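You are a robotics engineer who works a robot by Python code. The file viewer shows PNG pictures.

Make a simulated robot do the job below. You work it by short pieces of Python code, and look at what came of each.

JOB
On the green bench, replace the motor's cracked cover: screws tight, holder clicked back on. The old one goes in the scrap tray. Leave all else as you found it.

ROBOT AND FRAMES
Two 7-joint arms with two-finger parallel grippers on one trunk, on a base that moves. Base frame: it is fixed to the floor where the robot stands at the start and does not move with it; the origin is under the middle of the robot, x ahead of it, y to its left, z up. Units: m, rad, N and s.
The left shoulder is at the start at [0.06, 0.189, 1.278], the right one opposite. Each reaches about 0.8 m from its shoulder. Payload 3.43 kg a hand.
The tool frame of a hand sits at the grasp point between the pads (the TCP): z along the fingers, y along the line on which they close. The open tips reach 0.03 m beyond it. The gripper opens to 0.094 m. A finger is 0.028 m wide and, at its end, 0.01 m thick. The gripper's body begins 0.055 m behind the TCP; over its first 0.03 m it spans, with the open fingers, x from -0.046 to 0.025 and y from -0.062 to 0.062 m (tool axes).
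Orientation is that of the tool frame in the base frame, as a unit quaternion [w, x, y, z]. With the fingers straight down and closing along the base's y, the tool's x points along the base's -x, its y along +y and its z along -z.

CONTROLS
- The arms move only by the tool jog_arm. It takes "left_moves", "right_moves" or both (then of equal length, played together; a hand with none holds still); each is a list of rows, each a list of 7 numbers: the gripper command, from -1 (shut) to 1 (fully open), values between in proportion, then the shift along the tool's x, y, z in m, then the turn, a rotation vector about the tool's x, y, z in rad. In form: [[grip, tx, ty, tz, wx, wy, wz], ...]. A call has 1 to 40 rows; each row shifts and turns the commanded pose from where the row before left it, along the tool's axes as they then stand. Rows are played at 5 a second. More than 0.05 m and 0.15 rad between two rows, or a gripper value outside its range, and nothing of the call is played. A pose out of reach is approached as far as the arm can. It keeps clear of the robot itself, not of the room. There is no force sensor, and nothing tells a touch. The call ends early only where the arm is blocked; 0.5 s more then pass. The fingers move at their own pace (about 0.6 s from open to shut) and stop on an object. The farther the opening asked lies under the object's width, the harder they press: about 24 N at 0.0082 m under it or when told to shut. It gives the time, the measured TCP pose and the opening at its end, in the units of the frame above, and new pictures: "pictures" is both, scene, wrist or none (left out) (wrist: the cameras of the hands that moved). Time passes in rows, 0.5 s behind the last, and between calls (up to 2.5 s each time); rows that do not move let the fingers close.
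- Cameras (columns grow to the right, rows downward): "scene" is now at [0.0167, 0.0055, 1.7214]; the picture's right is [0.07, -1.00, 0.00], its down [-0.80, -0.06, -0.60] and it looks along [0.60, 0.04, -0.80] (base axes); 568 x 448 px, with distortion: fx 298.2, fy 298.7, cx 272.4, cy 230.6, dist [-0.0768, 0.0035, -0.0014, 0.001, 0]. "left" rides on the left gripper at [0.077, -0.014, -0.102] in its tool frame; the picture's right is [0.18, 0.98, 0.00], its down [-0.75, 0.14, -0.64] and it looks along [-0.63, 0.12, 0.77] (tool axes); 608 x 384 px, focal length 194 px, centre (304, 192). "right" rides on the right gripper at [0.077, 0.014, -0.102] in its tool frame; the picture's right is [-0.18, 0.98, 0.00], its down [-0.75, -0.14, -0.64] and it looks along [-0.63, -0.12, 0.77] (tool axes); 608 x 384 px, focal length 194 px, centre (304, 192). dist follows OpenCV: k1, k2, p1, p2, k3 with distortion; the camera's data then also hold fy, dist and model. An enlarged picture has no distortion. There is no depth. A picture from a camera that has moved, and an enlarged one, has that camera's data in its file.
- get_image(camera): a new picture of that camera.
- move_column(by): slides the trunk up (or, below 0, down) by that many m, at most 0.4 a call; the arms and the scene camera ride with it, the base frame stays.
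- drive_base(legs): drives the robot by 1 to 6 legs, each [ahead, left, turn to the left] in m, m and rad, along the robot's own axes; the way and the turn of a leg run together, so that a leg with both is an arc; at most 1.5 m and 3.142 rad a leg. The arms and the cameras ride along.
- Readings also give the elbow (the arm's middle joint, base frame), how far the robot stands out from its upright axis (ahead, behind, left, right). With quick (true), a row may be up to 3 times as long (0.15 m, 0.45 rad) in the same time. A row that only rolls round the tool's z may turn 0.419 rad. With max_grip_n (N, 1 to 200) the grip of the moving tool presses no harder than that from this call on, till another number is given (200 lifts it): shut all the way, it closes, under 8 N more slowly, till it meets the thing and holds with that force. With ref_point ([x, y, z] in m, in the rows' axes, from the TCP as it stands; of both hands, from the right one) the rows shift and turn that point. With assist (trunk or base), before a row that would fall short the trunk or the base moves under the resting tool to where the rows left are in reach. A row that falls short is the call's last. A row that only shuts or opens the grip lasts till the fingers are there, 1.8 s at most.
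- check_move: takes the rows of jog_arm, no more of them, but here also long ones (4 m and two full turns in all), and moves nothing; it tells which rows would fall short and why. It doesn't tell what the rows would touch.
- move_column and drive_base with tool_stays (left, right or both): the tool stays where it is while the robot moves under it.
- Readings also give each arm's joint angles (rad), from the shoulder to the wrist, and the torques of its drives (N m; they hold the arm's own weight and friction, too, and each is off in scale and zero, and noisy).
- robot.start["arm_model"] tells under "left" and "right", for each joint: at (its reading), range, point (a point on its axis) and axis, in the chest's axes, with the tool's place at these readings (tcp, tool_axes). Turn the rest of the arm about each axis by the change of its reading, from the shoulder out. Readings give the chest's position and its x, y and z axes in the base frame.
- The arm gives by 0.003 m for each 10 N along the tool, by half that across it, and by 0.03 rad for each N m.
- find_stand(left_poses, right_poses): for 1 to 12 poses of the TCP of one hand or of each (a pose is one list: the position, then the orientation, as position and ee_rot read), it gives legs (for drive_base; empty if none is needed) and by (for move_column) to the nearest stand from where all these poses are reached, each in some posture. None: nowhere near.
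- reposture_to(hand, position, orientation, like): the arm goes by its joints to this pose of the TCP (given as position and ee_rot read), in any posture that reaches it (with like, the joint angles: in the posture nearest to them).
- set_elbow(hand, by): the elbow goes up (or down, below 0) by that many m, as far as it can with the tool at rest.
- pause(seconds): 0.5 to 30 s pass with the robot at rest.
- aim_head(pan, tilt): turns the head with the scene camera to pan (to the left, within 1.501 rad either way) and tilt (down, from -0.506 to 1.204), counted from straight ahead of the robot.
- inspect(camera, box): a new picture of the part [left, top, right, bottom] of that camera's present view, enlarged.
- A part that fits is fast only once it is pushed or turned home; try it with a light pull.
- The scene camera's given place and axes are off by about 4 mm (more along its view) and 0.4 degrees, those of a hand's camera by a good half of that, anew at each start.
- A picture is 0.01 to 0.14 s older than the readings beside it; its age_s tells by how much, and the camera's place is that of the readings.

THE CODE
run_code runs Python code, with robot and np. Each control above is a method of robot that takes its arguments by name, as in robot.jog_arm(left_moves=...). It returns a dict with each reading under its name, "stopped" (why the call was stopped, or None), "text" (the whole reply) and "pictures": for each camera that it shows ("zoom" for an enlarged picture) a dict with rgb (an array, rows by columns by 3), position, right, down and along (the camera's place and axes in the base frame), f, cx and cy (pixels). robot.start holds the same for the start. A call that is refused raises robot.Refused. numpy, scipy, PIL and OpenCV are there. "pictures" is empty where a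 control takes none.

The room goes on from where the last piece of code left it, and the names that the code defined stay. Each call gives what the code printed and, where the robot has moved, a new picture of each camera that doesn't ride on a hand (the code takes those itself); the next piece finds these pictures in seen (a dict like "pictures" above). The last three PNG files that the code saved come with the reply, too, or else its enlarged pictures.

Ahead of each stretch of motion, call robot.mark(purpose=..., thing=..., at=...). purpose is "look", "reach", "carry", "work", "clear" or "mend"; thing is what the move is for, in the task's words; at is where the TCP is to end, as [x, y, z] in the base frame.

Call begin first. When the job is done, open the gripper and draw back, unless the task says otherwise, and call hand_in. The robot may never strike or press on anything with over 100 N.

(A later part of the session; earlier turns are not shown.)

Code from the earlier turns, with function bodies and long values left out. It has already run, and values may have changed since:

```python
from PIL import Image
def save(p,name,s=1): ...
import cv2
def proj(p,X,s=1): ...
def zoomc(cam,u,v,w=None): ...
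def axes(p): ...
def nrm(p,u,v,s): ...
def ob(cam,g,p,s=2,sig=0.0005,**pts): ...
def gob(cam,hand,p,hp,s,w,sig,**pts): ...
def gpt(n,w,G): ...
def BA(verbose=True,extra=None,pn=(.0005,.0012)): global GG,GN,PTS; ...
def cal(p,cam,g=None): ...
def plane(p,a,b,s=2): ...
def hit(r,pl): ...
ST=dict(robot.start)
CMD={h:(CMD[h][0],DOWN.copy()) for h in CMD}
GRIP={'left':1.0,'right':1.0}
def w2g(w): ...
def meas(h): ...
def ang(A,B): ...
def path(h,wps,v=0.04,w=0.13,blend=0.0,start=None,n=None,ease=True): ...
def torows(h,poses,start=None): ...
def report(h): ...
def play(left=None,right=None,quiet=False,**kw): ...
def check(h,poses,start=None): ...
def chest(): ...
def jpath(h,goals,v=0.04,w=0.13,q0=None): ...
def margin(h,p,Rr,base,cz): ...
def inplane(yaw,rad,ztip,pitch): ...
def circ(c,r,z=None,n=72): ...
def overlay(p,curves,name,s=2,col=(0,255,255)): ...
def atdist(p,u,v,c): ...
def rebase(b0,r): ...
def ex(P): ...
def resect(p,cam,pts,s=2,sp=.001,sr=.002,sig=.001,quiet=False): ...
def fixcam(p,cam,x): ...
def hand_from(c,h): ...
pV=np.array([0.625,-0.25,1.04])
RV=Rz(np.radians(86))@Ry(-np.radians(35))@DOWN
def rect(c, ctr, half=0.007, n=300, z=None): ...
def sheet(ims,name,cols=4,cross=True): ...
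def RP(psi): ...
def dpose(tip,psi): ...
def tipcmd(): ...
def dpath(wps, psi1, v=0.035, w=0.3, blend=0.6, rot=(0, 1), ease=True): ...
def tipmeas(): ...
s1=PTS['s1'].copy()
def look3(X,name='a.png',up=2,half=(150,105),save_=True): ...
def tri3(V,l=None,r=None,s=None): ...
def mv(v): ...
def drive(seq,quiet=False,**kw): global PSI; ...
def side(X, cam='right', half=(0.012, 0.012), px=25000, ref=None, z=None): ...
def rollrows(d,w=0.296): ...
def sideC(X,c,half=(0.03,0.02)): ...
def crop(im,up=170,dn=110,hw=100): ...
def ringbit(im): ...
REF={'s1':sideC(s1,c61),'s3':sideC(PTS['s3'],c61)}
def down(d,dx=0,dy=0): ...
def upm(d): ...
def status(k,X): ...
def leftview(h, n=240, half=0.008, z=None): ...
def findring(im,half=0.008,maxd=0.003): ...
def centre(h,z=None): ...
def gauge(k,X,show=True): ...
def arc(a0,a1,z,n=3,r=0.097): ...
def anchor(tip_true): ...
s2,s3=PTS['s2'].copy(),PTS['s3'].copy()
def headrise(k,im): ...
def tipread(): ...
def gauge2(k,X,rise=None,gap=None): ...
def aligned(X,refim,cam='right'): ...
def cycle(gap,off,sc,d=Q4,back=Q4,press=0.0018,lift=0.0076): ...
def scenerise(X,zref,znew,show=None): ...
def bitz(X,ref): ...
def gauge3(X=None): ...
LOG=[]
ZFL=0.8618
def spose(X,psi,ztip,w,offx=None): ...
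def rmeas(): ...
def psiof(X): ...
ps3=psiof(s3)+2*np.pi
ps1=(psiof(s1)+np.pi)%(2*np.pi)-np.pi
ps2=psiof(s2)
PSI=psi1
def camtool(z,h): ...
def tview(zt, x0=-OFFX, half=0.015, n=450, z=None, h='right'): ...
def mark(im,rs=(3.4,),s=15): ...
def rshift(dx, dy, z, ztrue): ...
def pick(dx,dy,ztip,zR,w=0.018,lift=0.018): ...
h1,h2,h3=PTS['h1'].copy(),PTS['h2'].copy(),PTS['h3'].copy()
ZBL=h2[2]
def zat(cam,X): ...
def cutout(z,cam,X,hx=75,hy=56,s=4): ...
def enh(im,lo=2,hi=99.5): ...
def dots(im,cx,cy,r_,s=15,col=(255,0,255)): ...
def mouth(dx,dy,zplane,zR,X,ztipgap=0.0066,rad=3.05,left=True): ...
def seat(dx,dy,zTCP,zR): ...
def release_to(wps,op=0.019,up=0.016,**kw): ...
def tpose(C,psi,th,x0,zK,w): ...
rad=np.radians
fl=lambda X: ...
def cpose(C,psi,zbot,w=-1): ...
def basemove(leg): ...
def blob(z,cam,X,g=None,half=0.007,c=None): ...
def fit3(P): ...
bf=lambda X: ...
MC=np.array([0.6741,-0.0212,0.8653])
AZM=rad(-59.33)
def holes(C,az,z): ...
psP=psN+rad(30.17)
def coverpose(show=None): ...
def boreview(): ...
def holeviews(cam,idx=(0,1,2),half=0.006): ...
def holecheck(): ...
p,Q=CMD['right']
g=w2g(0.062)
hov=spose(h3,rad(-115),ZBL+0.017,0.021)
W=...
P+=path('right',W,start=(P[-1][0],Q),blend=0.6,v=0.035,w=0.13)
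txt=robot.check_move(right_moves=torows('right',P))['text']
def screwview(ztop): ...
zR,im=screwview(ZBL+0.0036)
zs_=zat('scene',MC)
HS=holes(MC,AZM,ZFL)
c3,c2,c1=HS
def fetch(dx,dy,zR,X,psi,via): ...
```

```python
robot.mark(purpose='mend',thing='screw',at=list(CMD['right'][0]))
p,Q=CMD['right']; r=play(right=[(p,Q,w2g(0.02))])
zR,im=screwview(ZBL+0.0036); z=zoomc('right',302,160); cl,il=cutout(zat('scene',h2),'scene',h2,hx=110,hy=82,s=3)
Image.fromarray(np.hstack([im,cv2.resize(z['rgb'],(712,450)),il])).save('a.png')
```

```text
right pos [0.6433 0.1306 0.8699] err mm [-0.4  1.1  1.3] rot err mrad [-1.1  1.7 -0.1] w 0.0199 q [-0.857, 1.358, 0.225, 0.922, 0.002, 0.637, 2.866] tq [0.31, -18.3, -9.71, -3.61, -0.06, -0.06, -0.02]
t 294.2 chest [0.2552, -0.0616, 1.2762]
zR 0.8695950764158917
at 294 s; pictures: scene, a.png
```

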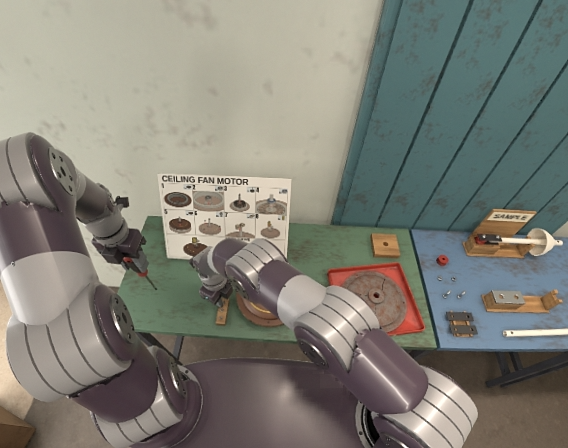

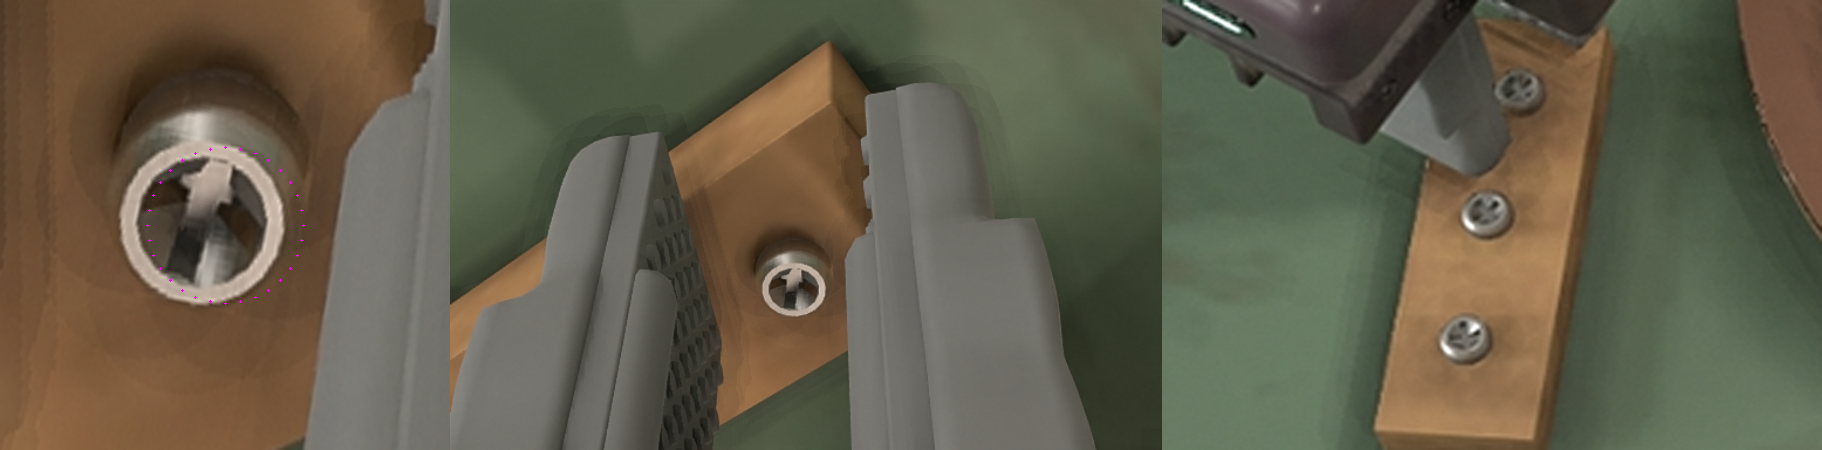

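```python
def fetch(dx,dy,zR,X,psi,via,short=False):
    P,p,Q=pick(dx,dy,ZBL-0.0007,zR)
    play(right=P[2:] if short else P); zg=rmeas()[2]; print('grip z',zg)
    if not 0.007<ST['right_width']<0.0095: print('bad grip'); return
    CMD['right']=(CMD['right'][0]*0.5+0.5*rmeas(),Q); p=CMD['right'][0]
    hov=spose(X,psi,ZFL+0.0215,-1,0.0075); robot.mark(purpose='carry',thing='screw',at=list(hov[0]-[0,0,0.018]))
    P=[(p+[0,0,dz],Q,-1.0) for dz in (0.003,0.01,0.022)]
    P+=path('right',[(np.array(v),RP(rad(a)),None) for v,a in via]+[(hov[0]+[0,0,0.01],hov[1],None),hov],start=(P[-1][0],Q),blend=0.8,v=0.035)
    txt=robot.check_move(right_moves=torows('right',P))['text']
    if 'every row' not in txt: print(txt); return
    play(right=P); zR=rmeas()[2]; print('zR',zR); imB,_=tview(zR-ZFL,half=0.0075); imH,_=tview(0.0283,half=0.0075)
    Image.fromarray(np.hstack([dots(enh(imB),225,225,2.9,30),dots(enh(imH),225,225,4.5,30)])).save('a.png'); return zR
zR=fetch(0.0001,-0.0009,0.8697,c2,ps2,[([0.65,0.125,0.915],-116),([0.715,0.079,0.928],-119)],short=True)
```

```text
right pos [0.6427 0.1305 0.867 ] err mm [-0.2  0.5  1.3] rot err mrad [-4.9  4.  -1.2] w 0.0078 q [-0.86, 1.372, 0.22, 0.909, 0.002, 0.644, 2.868] tq [0.23, -18.01, -10.02, -3.93, -0.06, 0.02, -0.01]
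t 295.3 chest [0.2551, -0.0617, 1.2762]
grip z 0.866534955934454
right pos [0.7254 0.0713 0.9134] err mm [0.1 1.3 0.1] rot err mrad [5.2 3.  0.3] w 0.0078 q [-0.663, 1.295, 0.194, 0.92, 0.007, 0.73, 2.744] tq [-0.18, -18.46, -10.05, -3.94, -0.13, -0.04, 0.05]
t 297.3 chest [0.2556, -0.0619, 1.2762]
zR 0.912786796530378
at 297 s; pictures: scene, a.png
```

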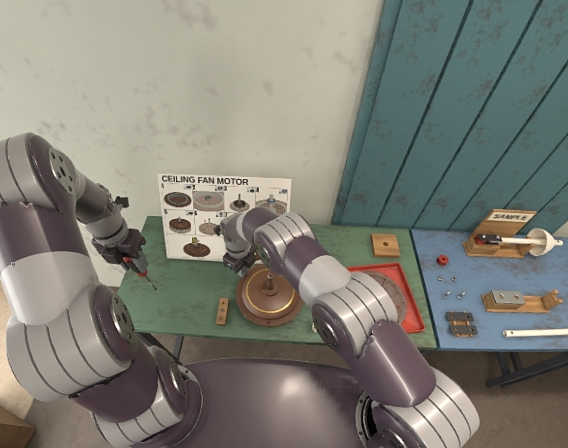

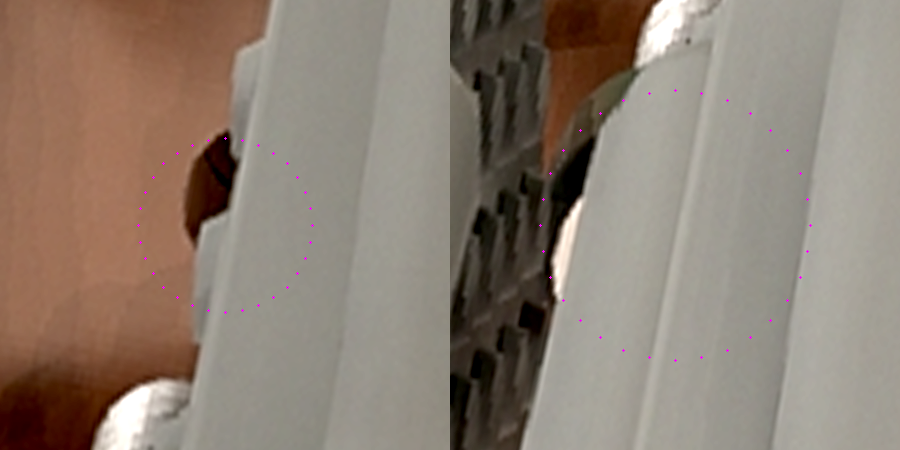

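```python
zR=mouth(0.0006,0.0015,ZFL,0.913,c2,ztipgap=0.0088,rad=2.9,left=False)
```

```text
right pos [0.7263 0.0711 0.8998] err mm [-0.6  1.3 -1.1] rot err mrad [5.2 3.  0.3] w 0.0078 q [-0.661, 1.342, 0.185, 0.883, 0.007, 0.731, 2.74] tq [-0.19, -19.01, -10.22, -3.99, -0.08, -0.03, 0.01]
t 298.2 chest [0.2555, -0.062, 1.2762]
0.9002521399896533
at 298 s; pictures: scene, a.png
```

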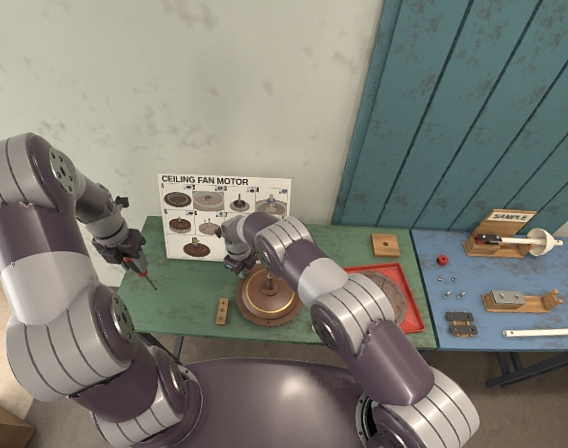

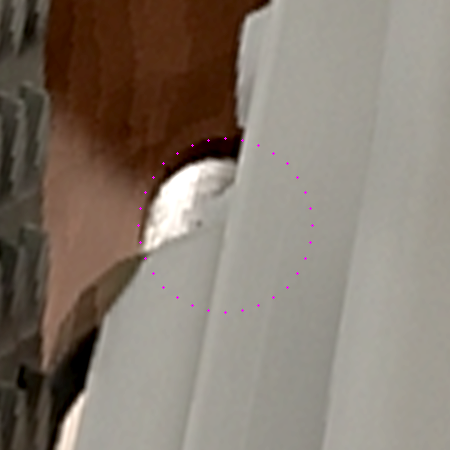

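```python
def seat2(dx,dy,d):
    p,Q=CMD['right']; p=p+Q[:,0]*dx+Q[:,1]*dy; _,z0=tview(0.0283,half=0.0075); im0,_=tview(0.0283,half=0.0075,z=z0); zr0=rmeas()[2]
    play(right=[(p+[0,0,-0.0005],Q,-1.0),(p+[0,0,-d*0.55],Q,-1.0),(p+[0,0,-d],Q,-1.0)]); print('went down',zr0-rmeas()[2])
    imH,_=tview(0.0283,half=0.0075); Image.fromarray(np.hstack([dots(enh(im0),225,225,4.5,30),dots(enh(imH),225,225,4.5,30)])).resize((600,300)).save('a.png')
seat2(0,0.00025,0.0048)
```

```text
right pos [0.7281 0.0707 0.8957] err mm [ 0.9  1.  -0.4] rot err mrad [3.2 6.5 0.3] w 0.0079 q [-0.66, 1.367, 0.176, 0.86, 0.009, 0.742, 2.738] tq [0.14, -18.34, -10.6, -4.41, -0.18, 0.01, -0.02]
t 299.3 chest [0.2556, -0.0619, 1.2762]
went down 0.005542007684648187
at 299 s; pictures: scene, a.png
```

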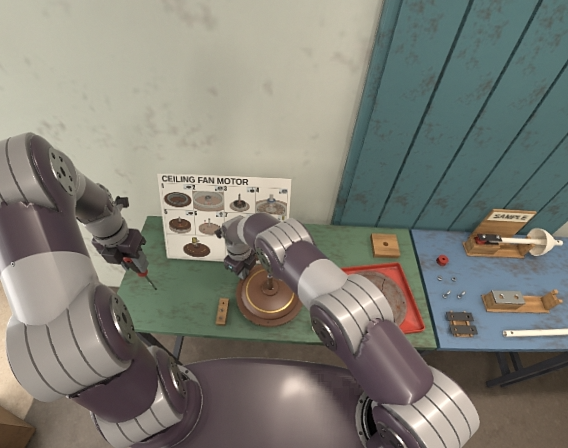

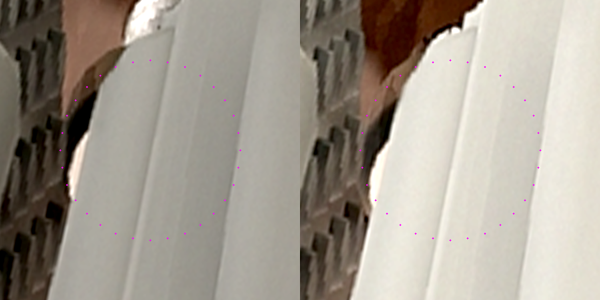

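```python
CMD['right']=(CMD['right'][0]*0.5+0.5*rmeas(),CMD['right'][1])
hov=spose(h1,rad(-25),ZBL+0.015,0.021)
robot.mark(purpose='reach',thing='screw',at=list(hov[0]-[0,0,0.0157]))
P=release_to([(np.array([0.70,0.09,0.93]),RP(rad(-105)),w2g(.021)),(hov[0]+[0.008,0,0.022],RP(rad(-31)),None),hov],blend=0.8,v=0.035,w=0.14)
txt=robot.check_move(right_moves=torows('right',P))['text']; print(txt)
if 'every row' in txt:
    r=play(right=P); zR,im=screwview(ZBL+0.0036); cl,il=cutout(zat('left',s2),'left',s2)
    Image.fromarray(np.hstack([im,il])).save('a.png')
```

```text
every row is in reach
right pos [0.5802 0.1259 0.8825] err mm [-0.4  0.1  0. ] rot err mrad [ 1.7  7.8 -1.2] w 0.0208 q [-0.955, 1.155, 0.37, 1.136, 0.012, 0.48, 1.381] tq [0.32, -17.22, -9.2, -3.1, -0.03, 0.02, 0.02]
t 303.3 chest [0.255, -0.0616, 1.2762]
zR 0.8815714949731595
at 303 s; pictures: scene, a.png
```

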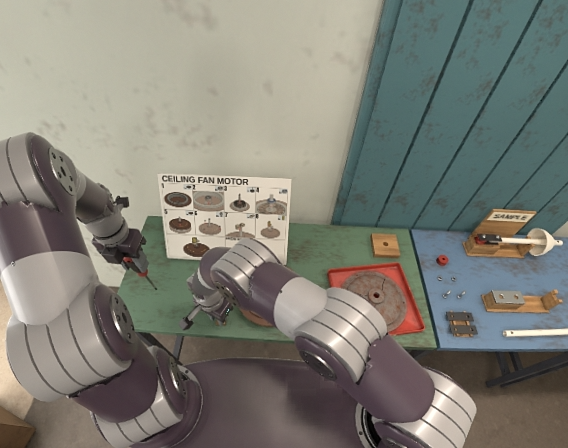

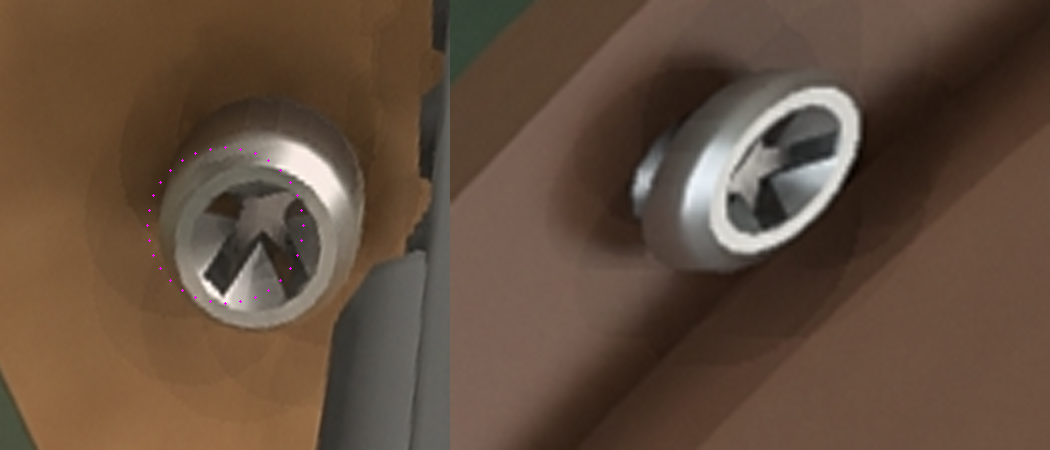

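```python
zR=fetch(-0.0009,0.0013,0.8821,c1,ps1,[([0.577,0.108,0.915],-21),([0.569,-0.008,0.928],-1)])
```

```text
right pos [0.5826 0.1262 0.8682] err mm [ 0.6 -0.4  1.1] rot err mrad [-0.7  6.3 -1.2] w 0.0073 q [-0.955, 1.204, 0.363, 1.098, 0.007, 0.478, 1.386] tq [0.39, -16.57, -9.58, -3.34, 0.02, 0.12, -0.06]
t 304.5 chest [0.2549, -0.0616, 1.2762]
grip z 0.8678033372850595
right pos [ 0.57   -0.0208  0.9147] err mm [0.5 1.6 1.4] rot err mrad [2.  6.  3.7] w 0.0073 q [-0.731, 0.77, 0.627, 1.614, 0.035, 0.133, 0.684] tq [-0.17, -13.64, -8.07, -1.28, -0.03, 0.04, -0.02]
t 306.9 chest [0.2552, -0.0621, 1.2762]
zR 0.9135906212928923
at 307 s; pictures: scene, a.png
```

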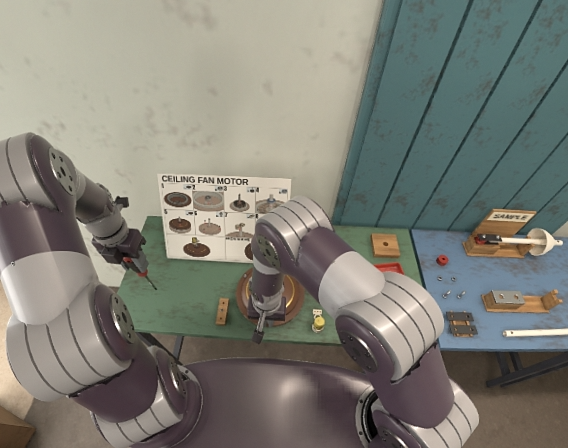

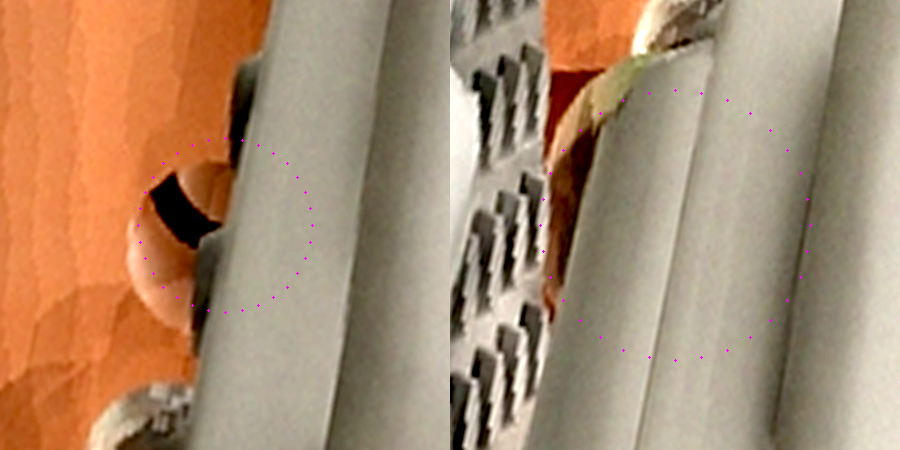

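```python
zR=mouth(-0.0006,-0.0001,ZFL,0.9137,c1,ztipgap=0.0088,rad=2.9,left=False)
```

```text
right pos [ 0.5697 -0.0217  0.9015] err mm [-0.4  0.8  1.3] rot err mrad [-0.   6.  -0.3] w 0.0073 q [-0.726, 0.806, 0.632, 1.588, 0.038, 0.119, 0.677] tq [0.4, -14.08, -7.3, -1.53, -0.17, 0.01, 0.02]
t 307.7 chest [0.2547, -0.0613, 1.2748]
0.9015038595231238
at 308 s; pictures: scene, a.png
```

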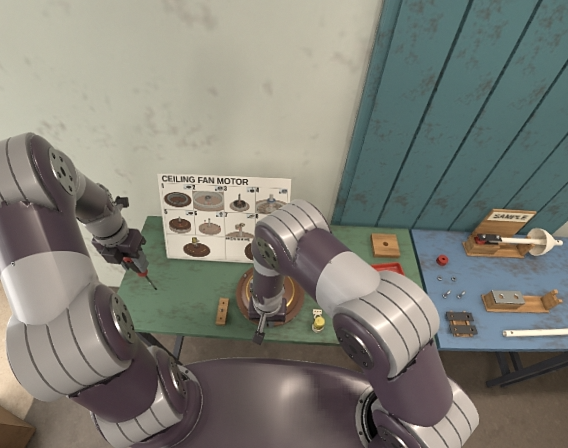

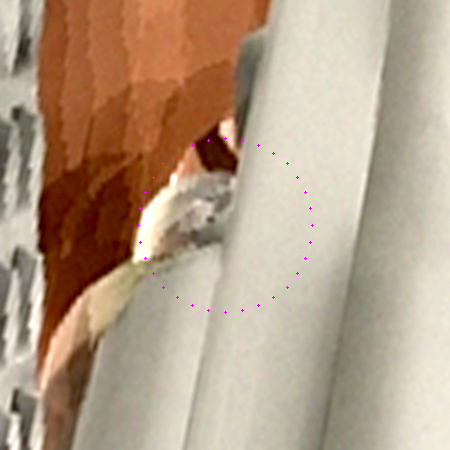

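```python
p,Q=CMD['right']; p=p+Q[:,0]*0.0005+Q[:,1]*0.0013; zr0=rmeas()[2]; im0,_=tview(0.0283,half=0.0075)
play(right=[(p+[0,0,-0.0003],Q,-1.0),(p+[0,0,-0.0015],Q,-1.0),(p+[0,0,-0.004],Q,-1.0),(p+Q[:,1]*0.0003+[0,0,-0.006],Q,-1.0)]); print('went down',zr0-rmeas()[2])
imH,_=tview(0.0283,half=0.0075); imB,_=tview(rmeas()[2]-ZFL,half=0.0075)
Image.fromarray(np.hstack([dots(enh(im0),225,225,4.5,30),dots(enh(imH),225,225,4.5,30),dots(enh(imB),225,225,2.9,30)])).resize((900,300)).save('a.png')
```

```text
right pos [ 0.57   -0.021   0.8953] err mm [ 0.4 -0.1  1.1] rot err mrad [-2.   4.  -2.3] w 0.0073 q [-0.733, 0.831, 0.63, 1.567, 0.024, 0.115, 0.698] tq [-0.77, -13.64, -8.2, -2.47, 0.1, -0.31, -0.1]
t 308.8 chest [0.2547, -0.0616, 1.2748]
went down 0.00656028929881769
at 309 s; pictures: scene, a.png
```

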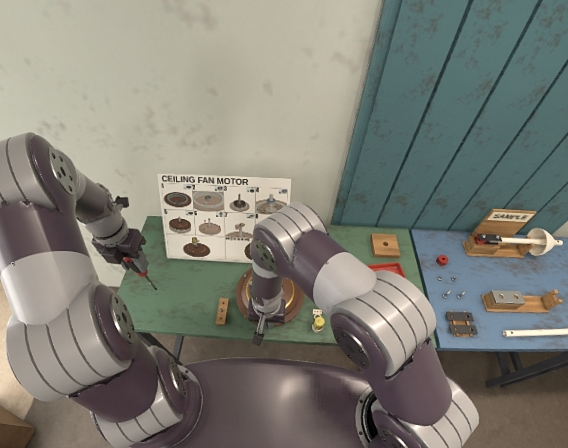

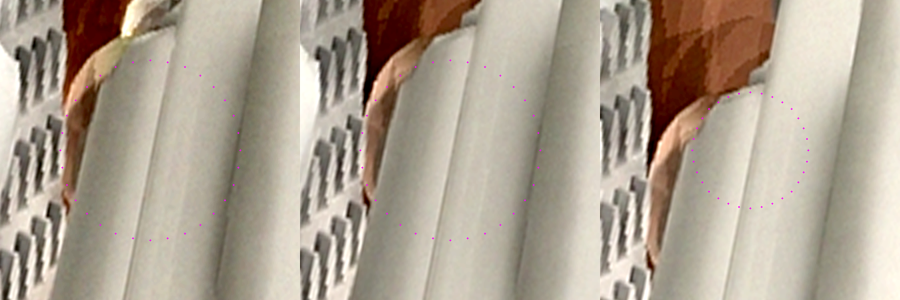

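```python
CMD['right']=(CMD['right'][0]*0.5+0.5*rmeas(),CMD['right'][1])
hov=spose(h2,rad(50),ZBL+0.015,0.021)
robot.mark(purpose='reach',thing='screw',at=list(hov[0]-[0,0,0.0157]))
P=release_to([(np.array([0.572,0.0,0.928]),RP(rad(8)),w2g(.021)),(hov[0]+[-0.004,-0.01,0.025],RP(rad(45)),None),hov],blend=0.8,v=0.035,w=0.14)
txt=robot.check_move(right_moves=torows('right',P))['text']; print(txt)
if 'every row' in txt:
    r=play(right=P); zR,im=screwview(ZBL+0.0036); cl,il=cutout(zat('left',s1),'left',s1)
    Image.fromarray(np.hstack([im,il])).save('a.png')
```

```text
every row is in reach
right pos [0.608  0.1184 0.8836] err mm [0.4 1.3 1.1] rot err mrad [-1.6  8.1  1. ] w 0.0207 q [-0.897, 1.183, 0.354, 1.079, 0.01, 0.529, 0.016] tq [0.25, -16.24, -9.45, -3.62, 0.02, 0.0, 0.03]
t 311.5 chest [0.2549, -0.0608, 1.2748]
zR 0.8833882110600715
at 311 s; pictures: scene, a.png
```

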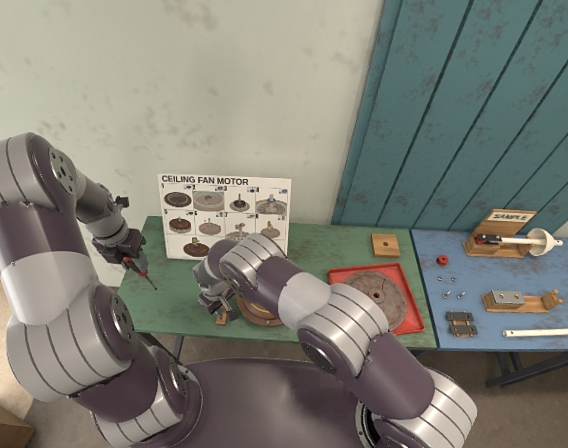

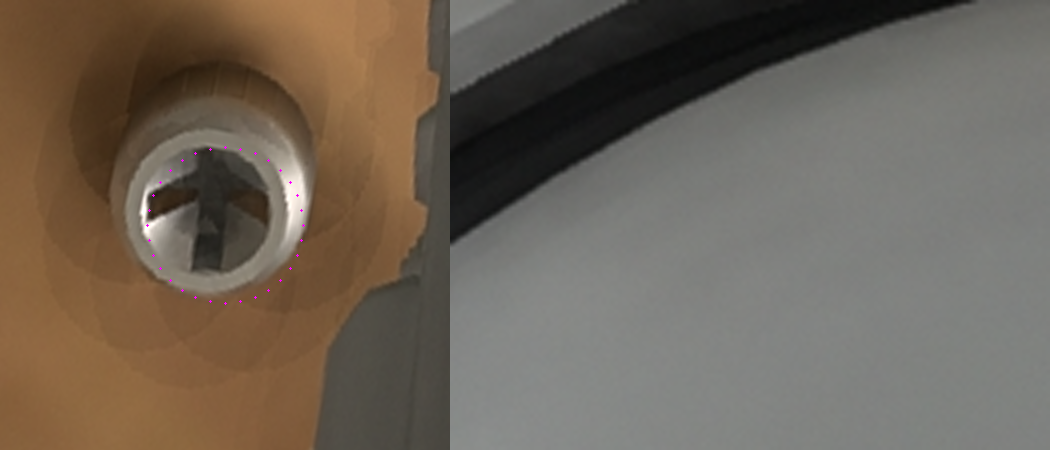

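```python
zR=fetch(0.0005,-0.0008,0.8836,c3,ps3,[([0.60,0.11,0.92],54),([0.575,0.04,0.945],72),([0.57,-0.04,0.945],86),([0.62,-0.108,0.945],102),([0.712,-0.112,0.935],118)])
```

```text
right pos [0.6083 0.1176 0.867 ] err mm [0.4 1.4 1.4] rot err mrad [-5.3  1.9  1. ] w 0.008 q [-0.897, 1.232, 0.353, 1.045, -0.002, 0.513, 0.028] tq [0.16, -17.1, -9.28, -3.11, -0.06, 0.04, -0.02]
t 312.9 chest [0.2547, -0.0608, 1.2748]
grip z 0.8663834897310851
right pos [ 0.7251 -0.1086  0.9121] err mm [-2.3  2.6 -1.2] rot err mrad [-4.2  4.7  1.4] w 0.008 q [-0.332, 0.97, 0.471, 1.281, -0.003, 0.424, -1.765] tq [-0.07, -16.27, -8.86, -2.68, -0.11, 0.0, 0.03]
t 316.6 chest [0.2554, -0.0623, 1.2757]
zR 0.9123145161117783
at 317 s; pictures: scene, a.png
```

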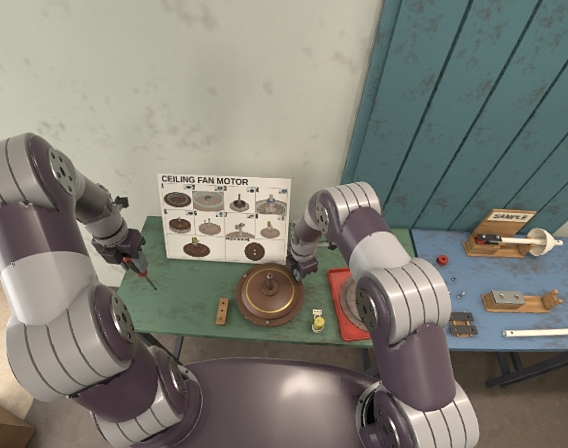

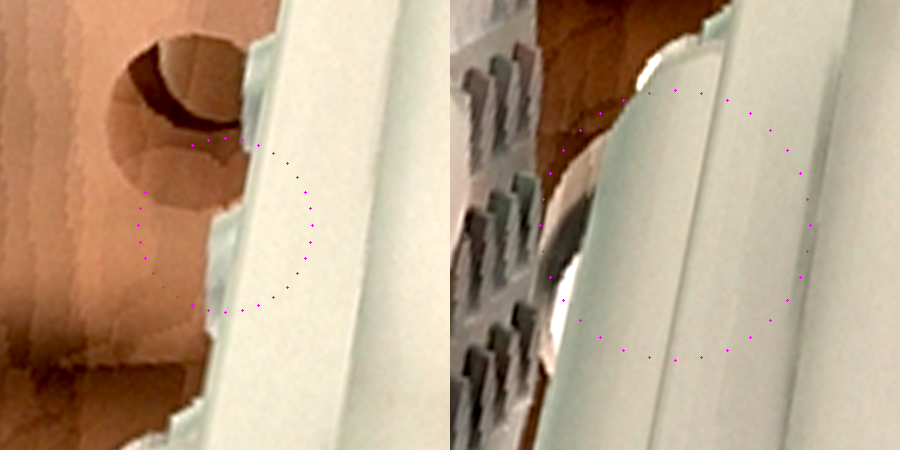

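```python
zR=mouth(0.0045,-0.0007,ZFL,0.9124,c3,ztipgap=0.0086,rad=2.9,left=False)
```

```text
right pos [ 0.7303 -0.115   0.9016] err mm [ 0.  -0.3  0.3] rot err mrad [-4.2  4.7 -0.3] w 0.008 q [-0.319, 1.014, 0.466, 1.246, -0.003, 0.422, -1.777] tq [0.02, -16.27, -9.04, -3.04, -0.1, 0.0, 0.03]
t 317.4 chest [0.2553, -0.0624, 1.2757]
0.8999175764757539
at 317 s; pictures: scene, a.png
```

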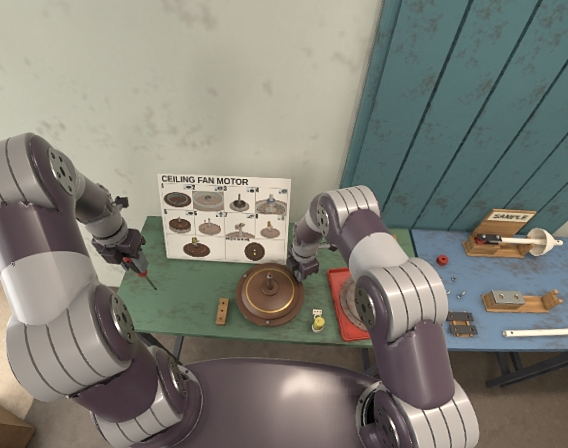

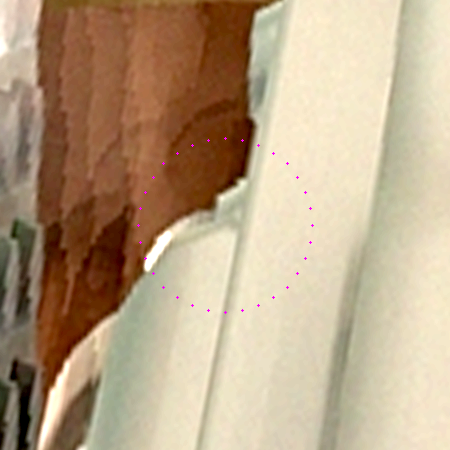

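```python
imW,zW=tview(0.9005-ZFL,half=0.015); X=c3+[0,0,0.003]
cs,is_=cutout(zat('scene',X),'scene',X,hx=50,hy=38,s=6); cl,il=cutout(zat('left',X),'left',X,hx=66,hy=50,s=4)
Image.fromarray(np.hstack([dots(enh(imW),225,225,2.9,15),is_,il])).save('a.png')
```

```text
at 317 s; pictures: a.png
```

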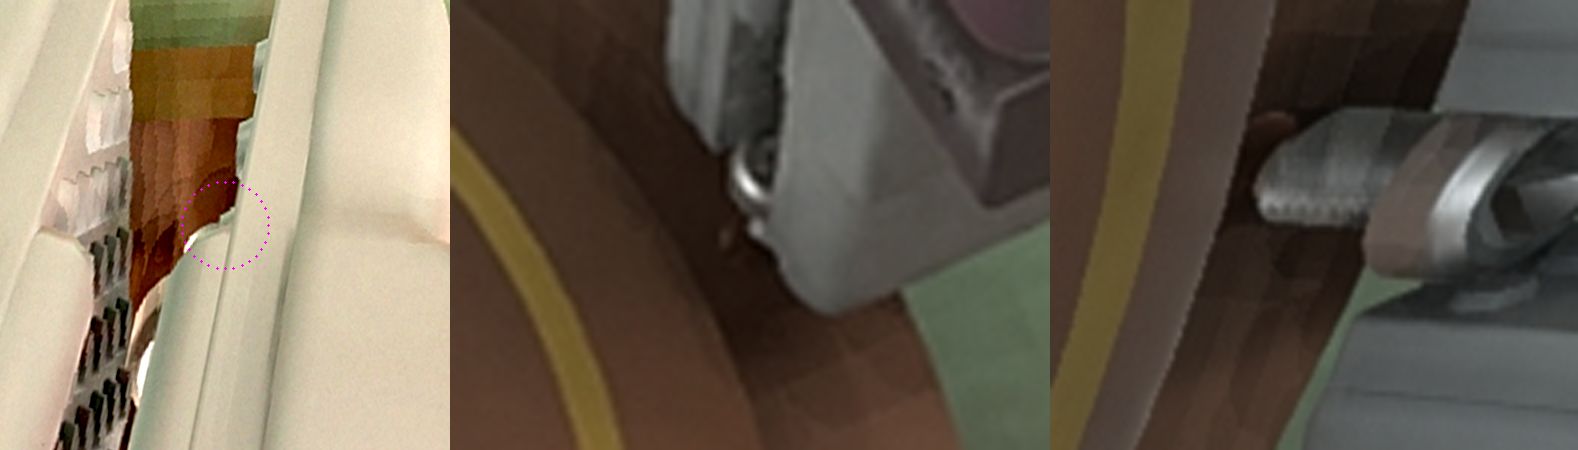

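```python
def toolrect(c,X,Q,half=0.009,n=450):
    a=np.linspace(half,-half,n); U,W_=np.meshgrid(a,-a,indexing='ij'); P=np.array(X)+U.ravel()[:,None]*Q[:,0]+W_.ravel()[:,None]*Q[:,1]; uv=proj(c,P).astype(np.float32)
    return cv2.remap(c['rgb'],uv[:,0].reshape(n,n),uv[:,1].reshape(n,n),cv2.INTER_CUBIC)
Q=CMD['right'][1]; ims=[]
for cam in ('left','scene'):
    zs_=[zat(cam,c3) for _ in range(4)]; z=dict(zs_[0]); z['rgb']=np.mean([q['rgb'] for q in zs_],0).astype(np.uint8); c=cal(z,cam); d=c3-c['position']; print(cam,'a point 1 mm up shows at',(Q.T@(d/-d[2]))[:2])
    ims.append(dots(np.clip(toolrect(c,c3,Q).astype(float)*3,0,255).astype(np.uint8),225,225,2.9,25))
sheet(ims,'a.png',2)
```

```text
left a point 1 mm up shows at [1.096  0.5338]
scene a point 1 mm up shows at [ 0.3133 -0.4239]
at 317 s; pictures: a.png
```

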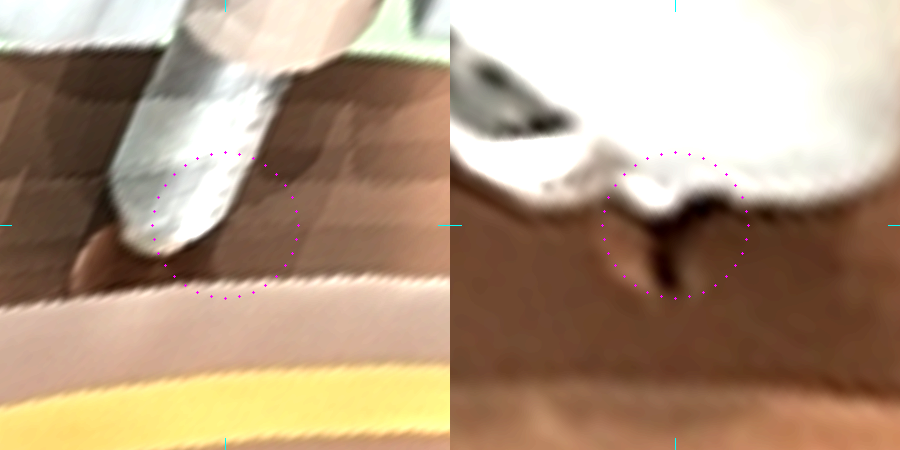

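```python
p,Q=CMD['right']; p=p+Q[:,0]*-0.0013+Q[:,1]*0.0002+[0,0,-0.0009]
play(right=[(p,Q,-1.0)])
def mouthviews(X):
    ims=[]; Q=CMD['right'][1]
    for cam in ('left','scene'):
        zs_=[zat(cam,X) for _ in range(3)]; z=dict(zs_[0]); z['rgb']=np.mean([q['rgb'] for q in zs_],0).astype(np.uint8); c=cal(z,cam)
        ims.append(np.clip(toolrect(c,X,Q).astype(float)*2.6,0,255).astype(np.uint8))
    ims.append(enh(tview(rmeas()[2]-ZFL,half=0.009)[0])); sheet(ims,'a.png',3)
mouthviews(c3)
```

```text
right pos [ 0.7287 -0.1134  0.8999] err mm [-0.8  0.3 -0.5] rot err mrad [-3.2  6.5  2.4] w 0.008 q [-0.321, 1.014, 0.468, 1.246, -0.003, 0.419, -1.775] tq [0.03, -16.21, -8.87, -2.74, 0.0, -0.02, -0.05]
t 317.9 chest [0.2554, -0.0623, 1.2757]
at 318 s; pictures: scene, a.png
```

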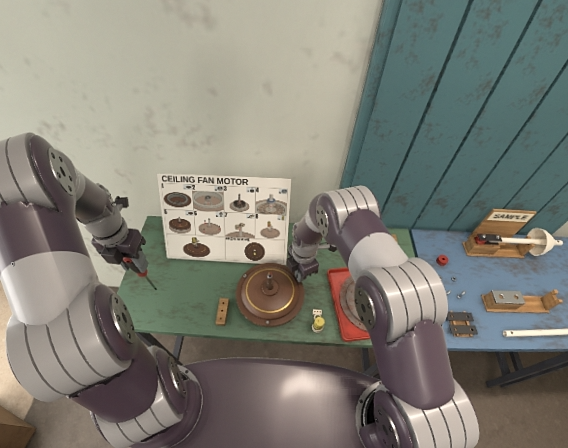

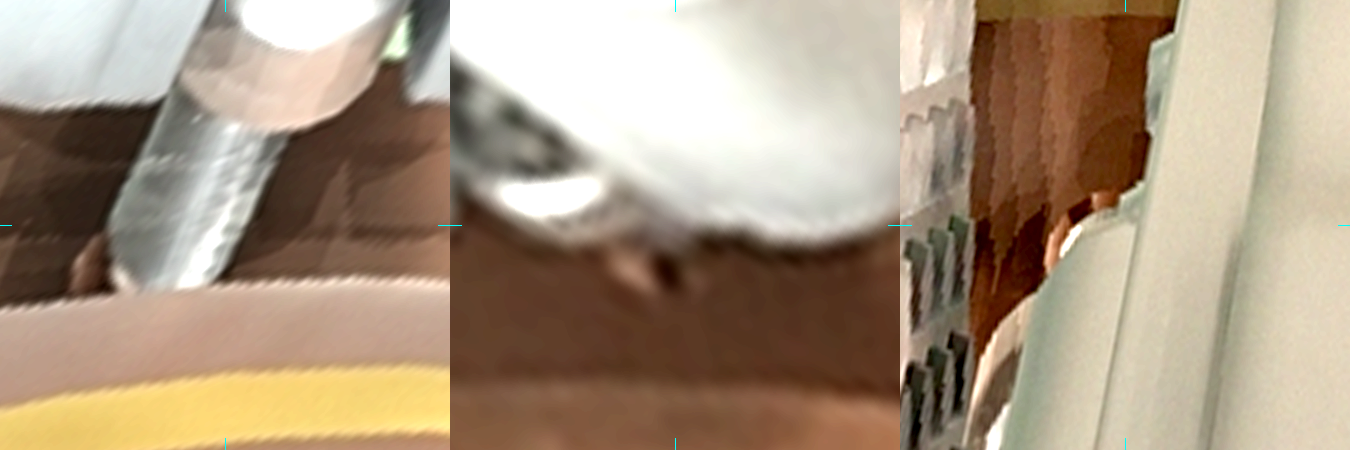

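```python
seat2(0,0,0.0052)
cl,il=cutout(zat('left',c3),'left',c3+[0,0,0.003],hx=66,hy=50,s=4); Image.fromarray(il).save('b.png')
```

```text
right pos [ 0.7302 -0.1143  0.8956] err mm [ 0.7 -0.6  0.4] rot err mrad [-2.5  3.7  2.4] w 0.0086 q [-0.321, 1.026, 0.468, 1.237, -0.003, 0.414, -1.775] tq [0.49, -16.4, -9.24, -3.05, 0.01, 0.14, -0.06]
t 318.8 chest [0.2554, -0.0623, 1.2757]
went down 0.00429909234414938
at 319 s; pictures: scene, a.png, b.png
```

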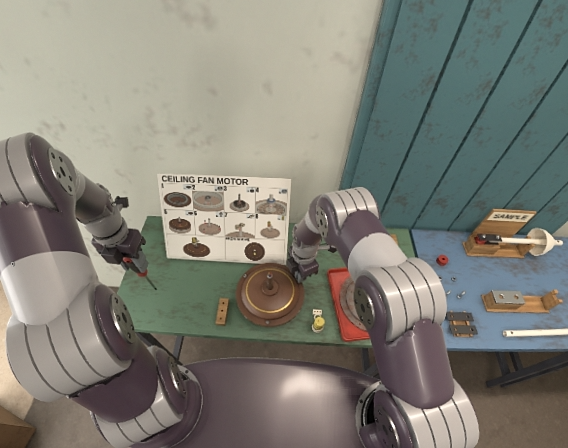

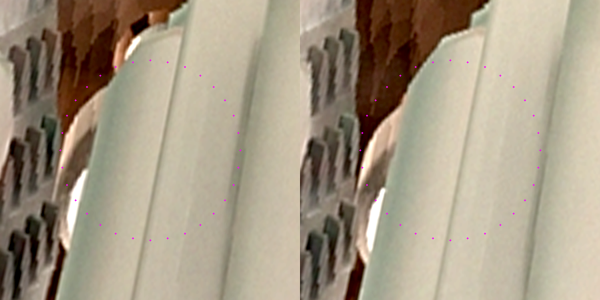

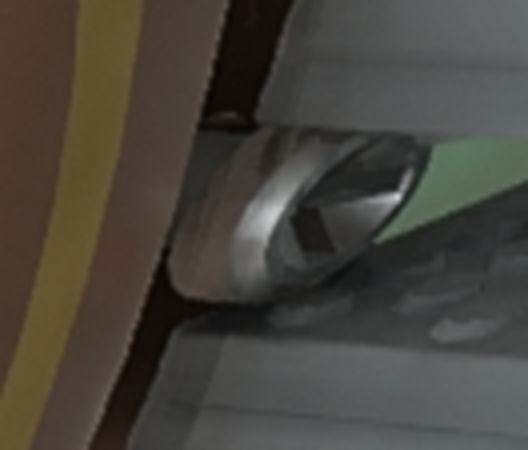

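```python
CMD['right']=(CMD['right'][0]*0.5+0.5*rmeas(),CMD['right'][1]); p,Q=CMD['right']
robot.mark(purpose='clear',thing='screw',at=list(pV))
P=release_to([(p+[-0.005,-0.015,0.06],RP(rad(115)),w2g(.04)),(pV,RV,1.0)],blend=1.0,v=0.035,w=0.13)
txt=robot.check_move(right_moves=torows('right',P))['text']; print(txt)
if 'every row' in txt:
    r=play(right=P)
    zv=zoomc('right',300,132,w=130); save(zv,'a.png',2)
    zsv=zat('scene',MC); save(zsv,'b.png',2)
```

```text
every row is in reach
right pos [ 0.6264 -0.2522  1.0398] err mm [ 1.4 -2.2 -0.2] rot err mrad [3.2 2.3 0.9] w 0.0937 q [0.37, 0.34, 0.822, 1.679, 0.937, 0.752, -2.714] tq [-0.13, -10.99, -8.51, -2.11, 0.06, 0.65, 0.04]
t 322.1 chest [0.2564, -0.0628, 1.2755]
at 322 s; pictures: scene, a.png, b.png
```

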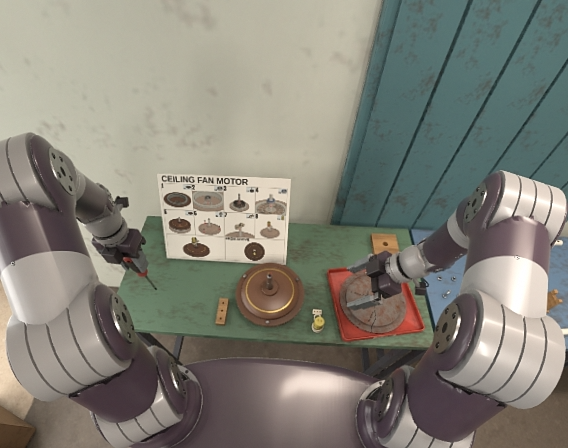

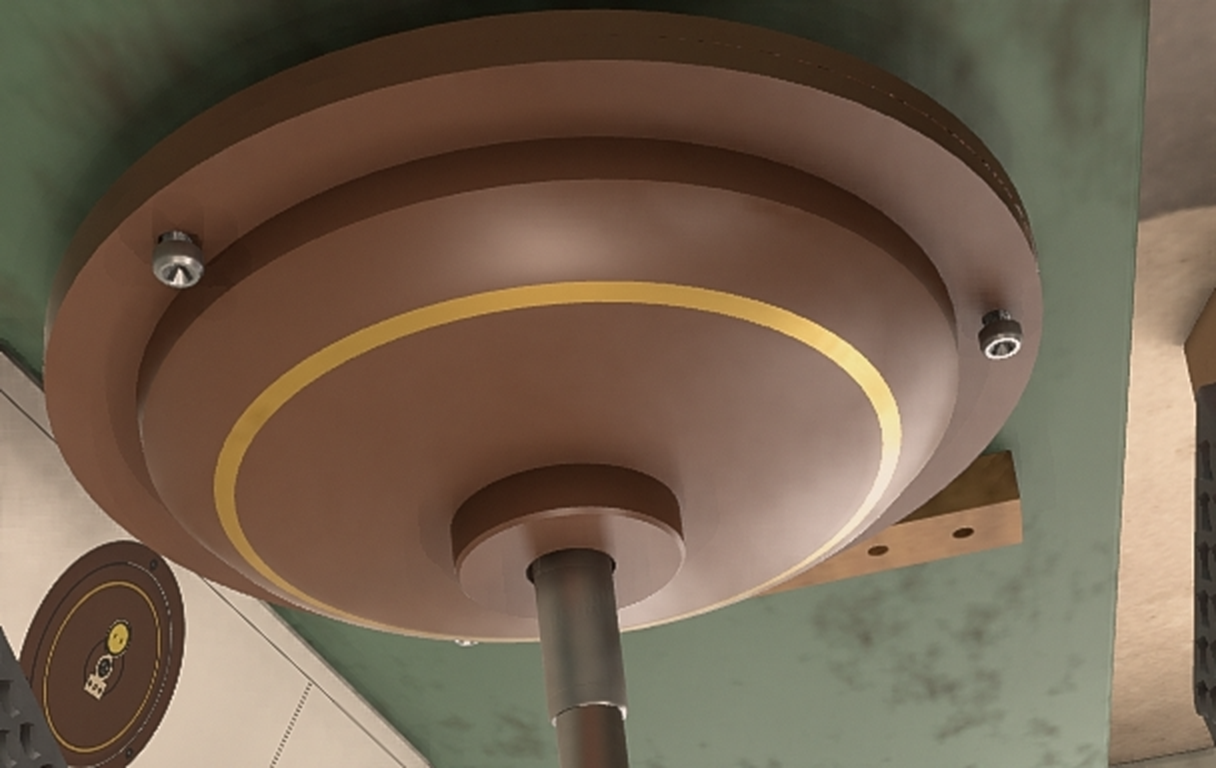

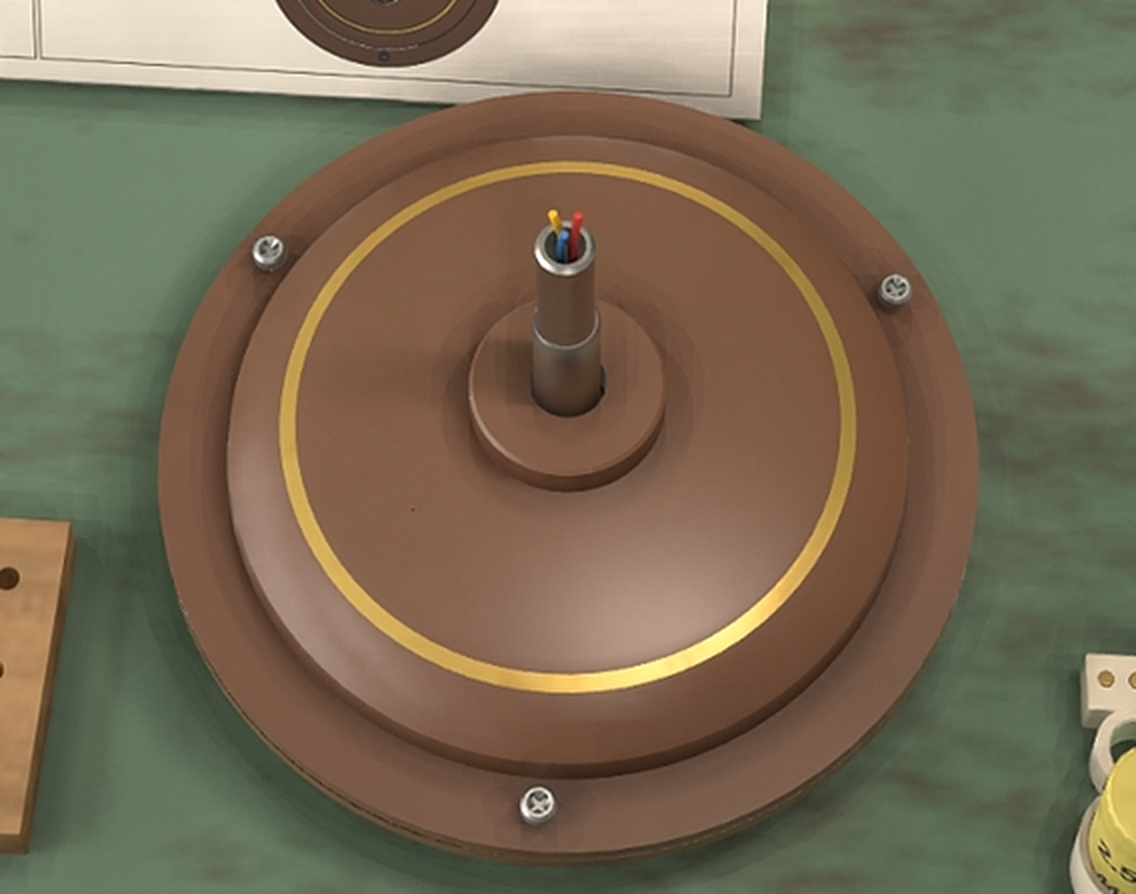

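```python
S={k:np.array([c[0],c[1],0.8653]) for k,c in (('s1',c1),('s2',c2),('s3',c3))}
xv=resect(zv,'right',[('h1',(963,532)),('h2',(878,550)),(S['s1']+[0,0,.00315],(1001,347)),(S['s3']+[0,0,.00315],(179,273)),(np.array([MC[0],MC[1],0.897]),(571,568))],sig=.0012)
fR=robot.get_image(camera='right')['pictures']['right']; BOX={}; ZREF={}
for k,X in S.items():
    u=proj(fixcam(fR,'right',xv),[X])[0]; l,t=int(round(u[0]-50.7)),int(round(u[1]-36)); BOX[k]=[l,t,l+101,t+64]
    ZREF[k]=fixcam(robot.inspect(camera='right',box=BOX[k])['pictures']['zoom'],'right',xv)
def sidenow(k):
    ref=ZREF[k]; z=robot.inspect(camera='right',box=BOX[k])['pictures']['zoom']; X=S[k]
    g=lambda i:(lambda a:a-cv2.GaussianBlur(a,(0,0),6))(cv2.GaussianBlur(np.log(cv2.cvtColor(i,cv2.COLOR_RGB2GRAY).astype(np.float32)+8),(0,0),1))
    m=np.full(ref['rgb'].shape[:2],255,np.uint8); a,b=proj(ref,[X-[0,0,0.003],X+[0,0,0.12]]); cv2.line(m,tuple(map(int,a)),tuple(map(int,b)),0,110)
    A=g(ref['rgb'])*(m>0); res=cv2.matchTemplate(g(z['rgb']),A[20:-20,20:-20].astype(np.float32),cv2.TM_CCORR); i,j=np.unravel_index(np.argmax(res),res.shape)
    sub=lambda a,b,c:0.5*(a-c)/(a-2*b+c)
    dy=i-20+(sub(*res[i-1:i+2,j]) if 0<i<40 else 0); dx=j-20+(sub(*res[i,j-1:j+2]) if 0<j<40 else 0)
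    c=dict(ref); c['rgb']=z['rgb']; c['cx']=ref['cx']+dx; c['cy']=ref['cy']+dy
    return sideC(X,c)
REFN={k:sidenow(k) for k in S}
cs=cal(zsv,'scene')
top=np.hstack([crop(REFN[k],up=170,dn=110,hw=110) for k in S]+[crop(REF[k],up=170,dn=110,hw=110) for k in ('s1','s3')])
bot=np.hstack([rect(cs,S[k]+[0,0,.00315],half=0.006,n=220) for k in S]+[np.zeros((220,440,3),np.uint8)])
top[170,::6]=(0,255,255); top[170-47,::6]=(255,0,255)
Image.fromarray(np.vstack([top,bot])).save('a.png')
```

```text
resect [ 0.4  0.4  0.5  0.3 -1.3  0.2] rms 0.91
at 322 s; pictures: a.png
```

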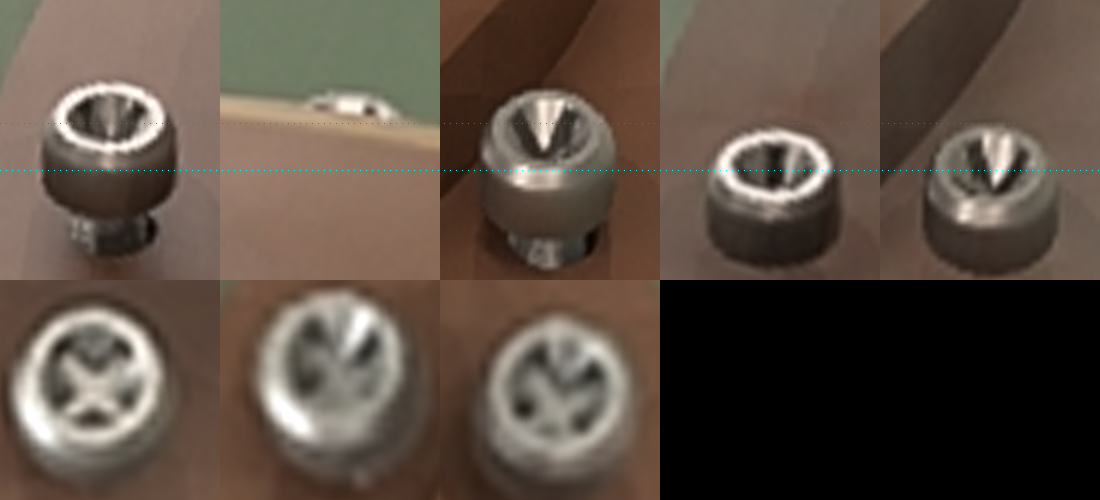

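```python
def headdrop(k,im):
    R0=REFN[k]; h,w=R0.shape[:2]; g=lambda i:cv2.GaussianBlur(cv2.cvtColor(i,cv2.COLOR_RGB2GRAY).astype(np.float32),(0,0),2)
    T0=g(R0)[h//2-42:h//2+28,w//2-80:w//2+80]; Sx=g(im)[h//2-70:h//2+100,w//2-110:w//2+110]
    m=cv2.matchTemplate(Sx,T0,cv2.TM_CCOEFF_NORMED); i,j=np.unravel_index(np.argmax(m),m.shape); return 3.15+(28-i)/15,(j-30)/15,m.max()
def bitlow(k,im):
    h,w=im.shape[:2]; g=lambda i:cv2.GaussianBlur(i.astype(np.float32).mean(2),(0,0),1.5); a=g(im)[:h//2+20,w//2-100:w//2+100]
    top=a[20:120]; thr=np.percentile(top,8)*0.5+0.5*min(np.percentile(top,60),np.percentile(top,8)+30); d=(a<thr).astype(np.uint8); d=cv2.morphologyEx(d,cv2.MORPH_OPEN,np.ones((7,7),np.uint8))
    n,lab,st,ce=cv2.connectedComponentsWithStats(d); k_=1+np.argmax(st[1:,4]); ys,xs=np.nonzero(lab==k_); return (h//2-ys.max())/15+0.4
def gaugeN(k,rise=None,gap=None):
    X=S[k]; im=sidenow(k); rs,dx,mm=headdrop(k,im) if k!='s2' else (rise,0,0)
    if rise is not None: rs=rise
    zr=(tipread()[2]-X[2])*1000+0.6; zb_=bitlow(k,im)
    if gap is None: gap=((2*zb_+zr)/3 if abs(zb_-zr)<2 else zr)-rs
    off,lv,sc=centre(np.clip(gap,0,7)/1000)
    print(k,'rise %.2f (dx %.1f m %.2f) bit z %.1f/%.1f gap %.2f off'%(rs,dx,mm,zb_,zr,gap),(off[:2]*1000).round(2),'sc %.1f'%sc,'psi %.2f'%PSI,'t',ST['t'])
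    c=crop(im,up=210,dn=110).copy(); c[210,::6]=(0,255,255); LOG.append(np.vstack([c,lv[20:220,20:220]])); return rs,gap,off,sc
anchor(tipread()); psi1=2.18
P=dpath([np.array([0.585,0.1,0.925]),S['s1']+[0,0.008,0.03],S['s1']+[0,0,0.0085]],psi1,rot=(0,0.9),w=0.14,v=0.04); print(len(P),robot.check_move(left_moves=torows('left',P))['text'])
robot.mark(purpose='reach',thing='screw',at=list(P[-1][0]))
r=play(left=P); PSI=psi1
LOG=[]; rise,gap,off,sc=gaugeN('s1'); Image.fromarray(LOG[0]).resize((300,780)).save('a.png')
```

```text
10 every row is in reach
left pos [ 0.5688 -0.0171  1.0484] err mm [-4.9 -0.5  0. ] rot err mrad [  0.9   1.8 -14.9] w 0.0332 q [-0.508, 0.176, 0.737, 1.915, 0.003, 0.311, 2.669] tq [-0.27, -12.81, -5.97, -2.34, -0.07, 0.11, -0.1]
t 324.5 chest [0.2562, -0.0648, 1.2746]
s1 rise 2.82 (dx 0.5 m 0.99) bit z 9.3/10.1 gap 6.72 off [1.37 2.05] sc 0.9 psi 2.18 t 324.5
at 324 s; pictures: scene, a.png
```

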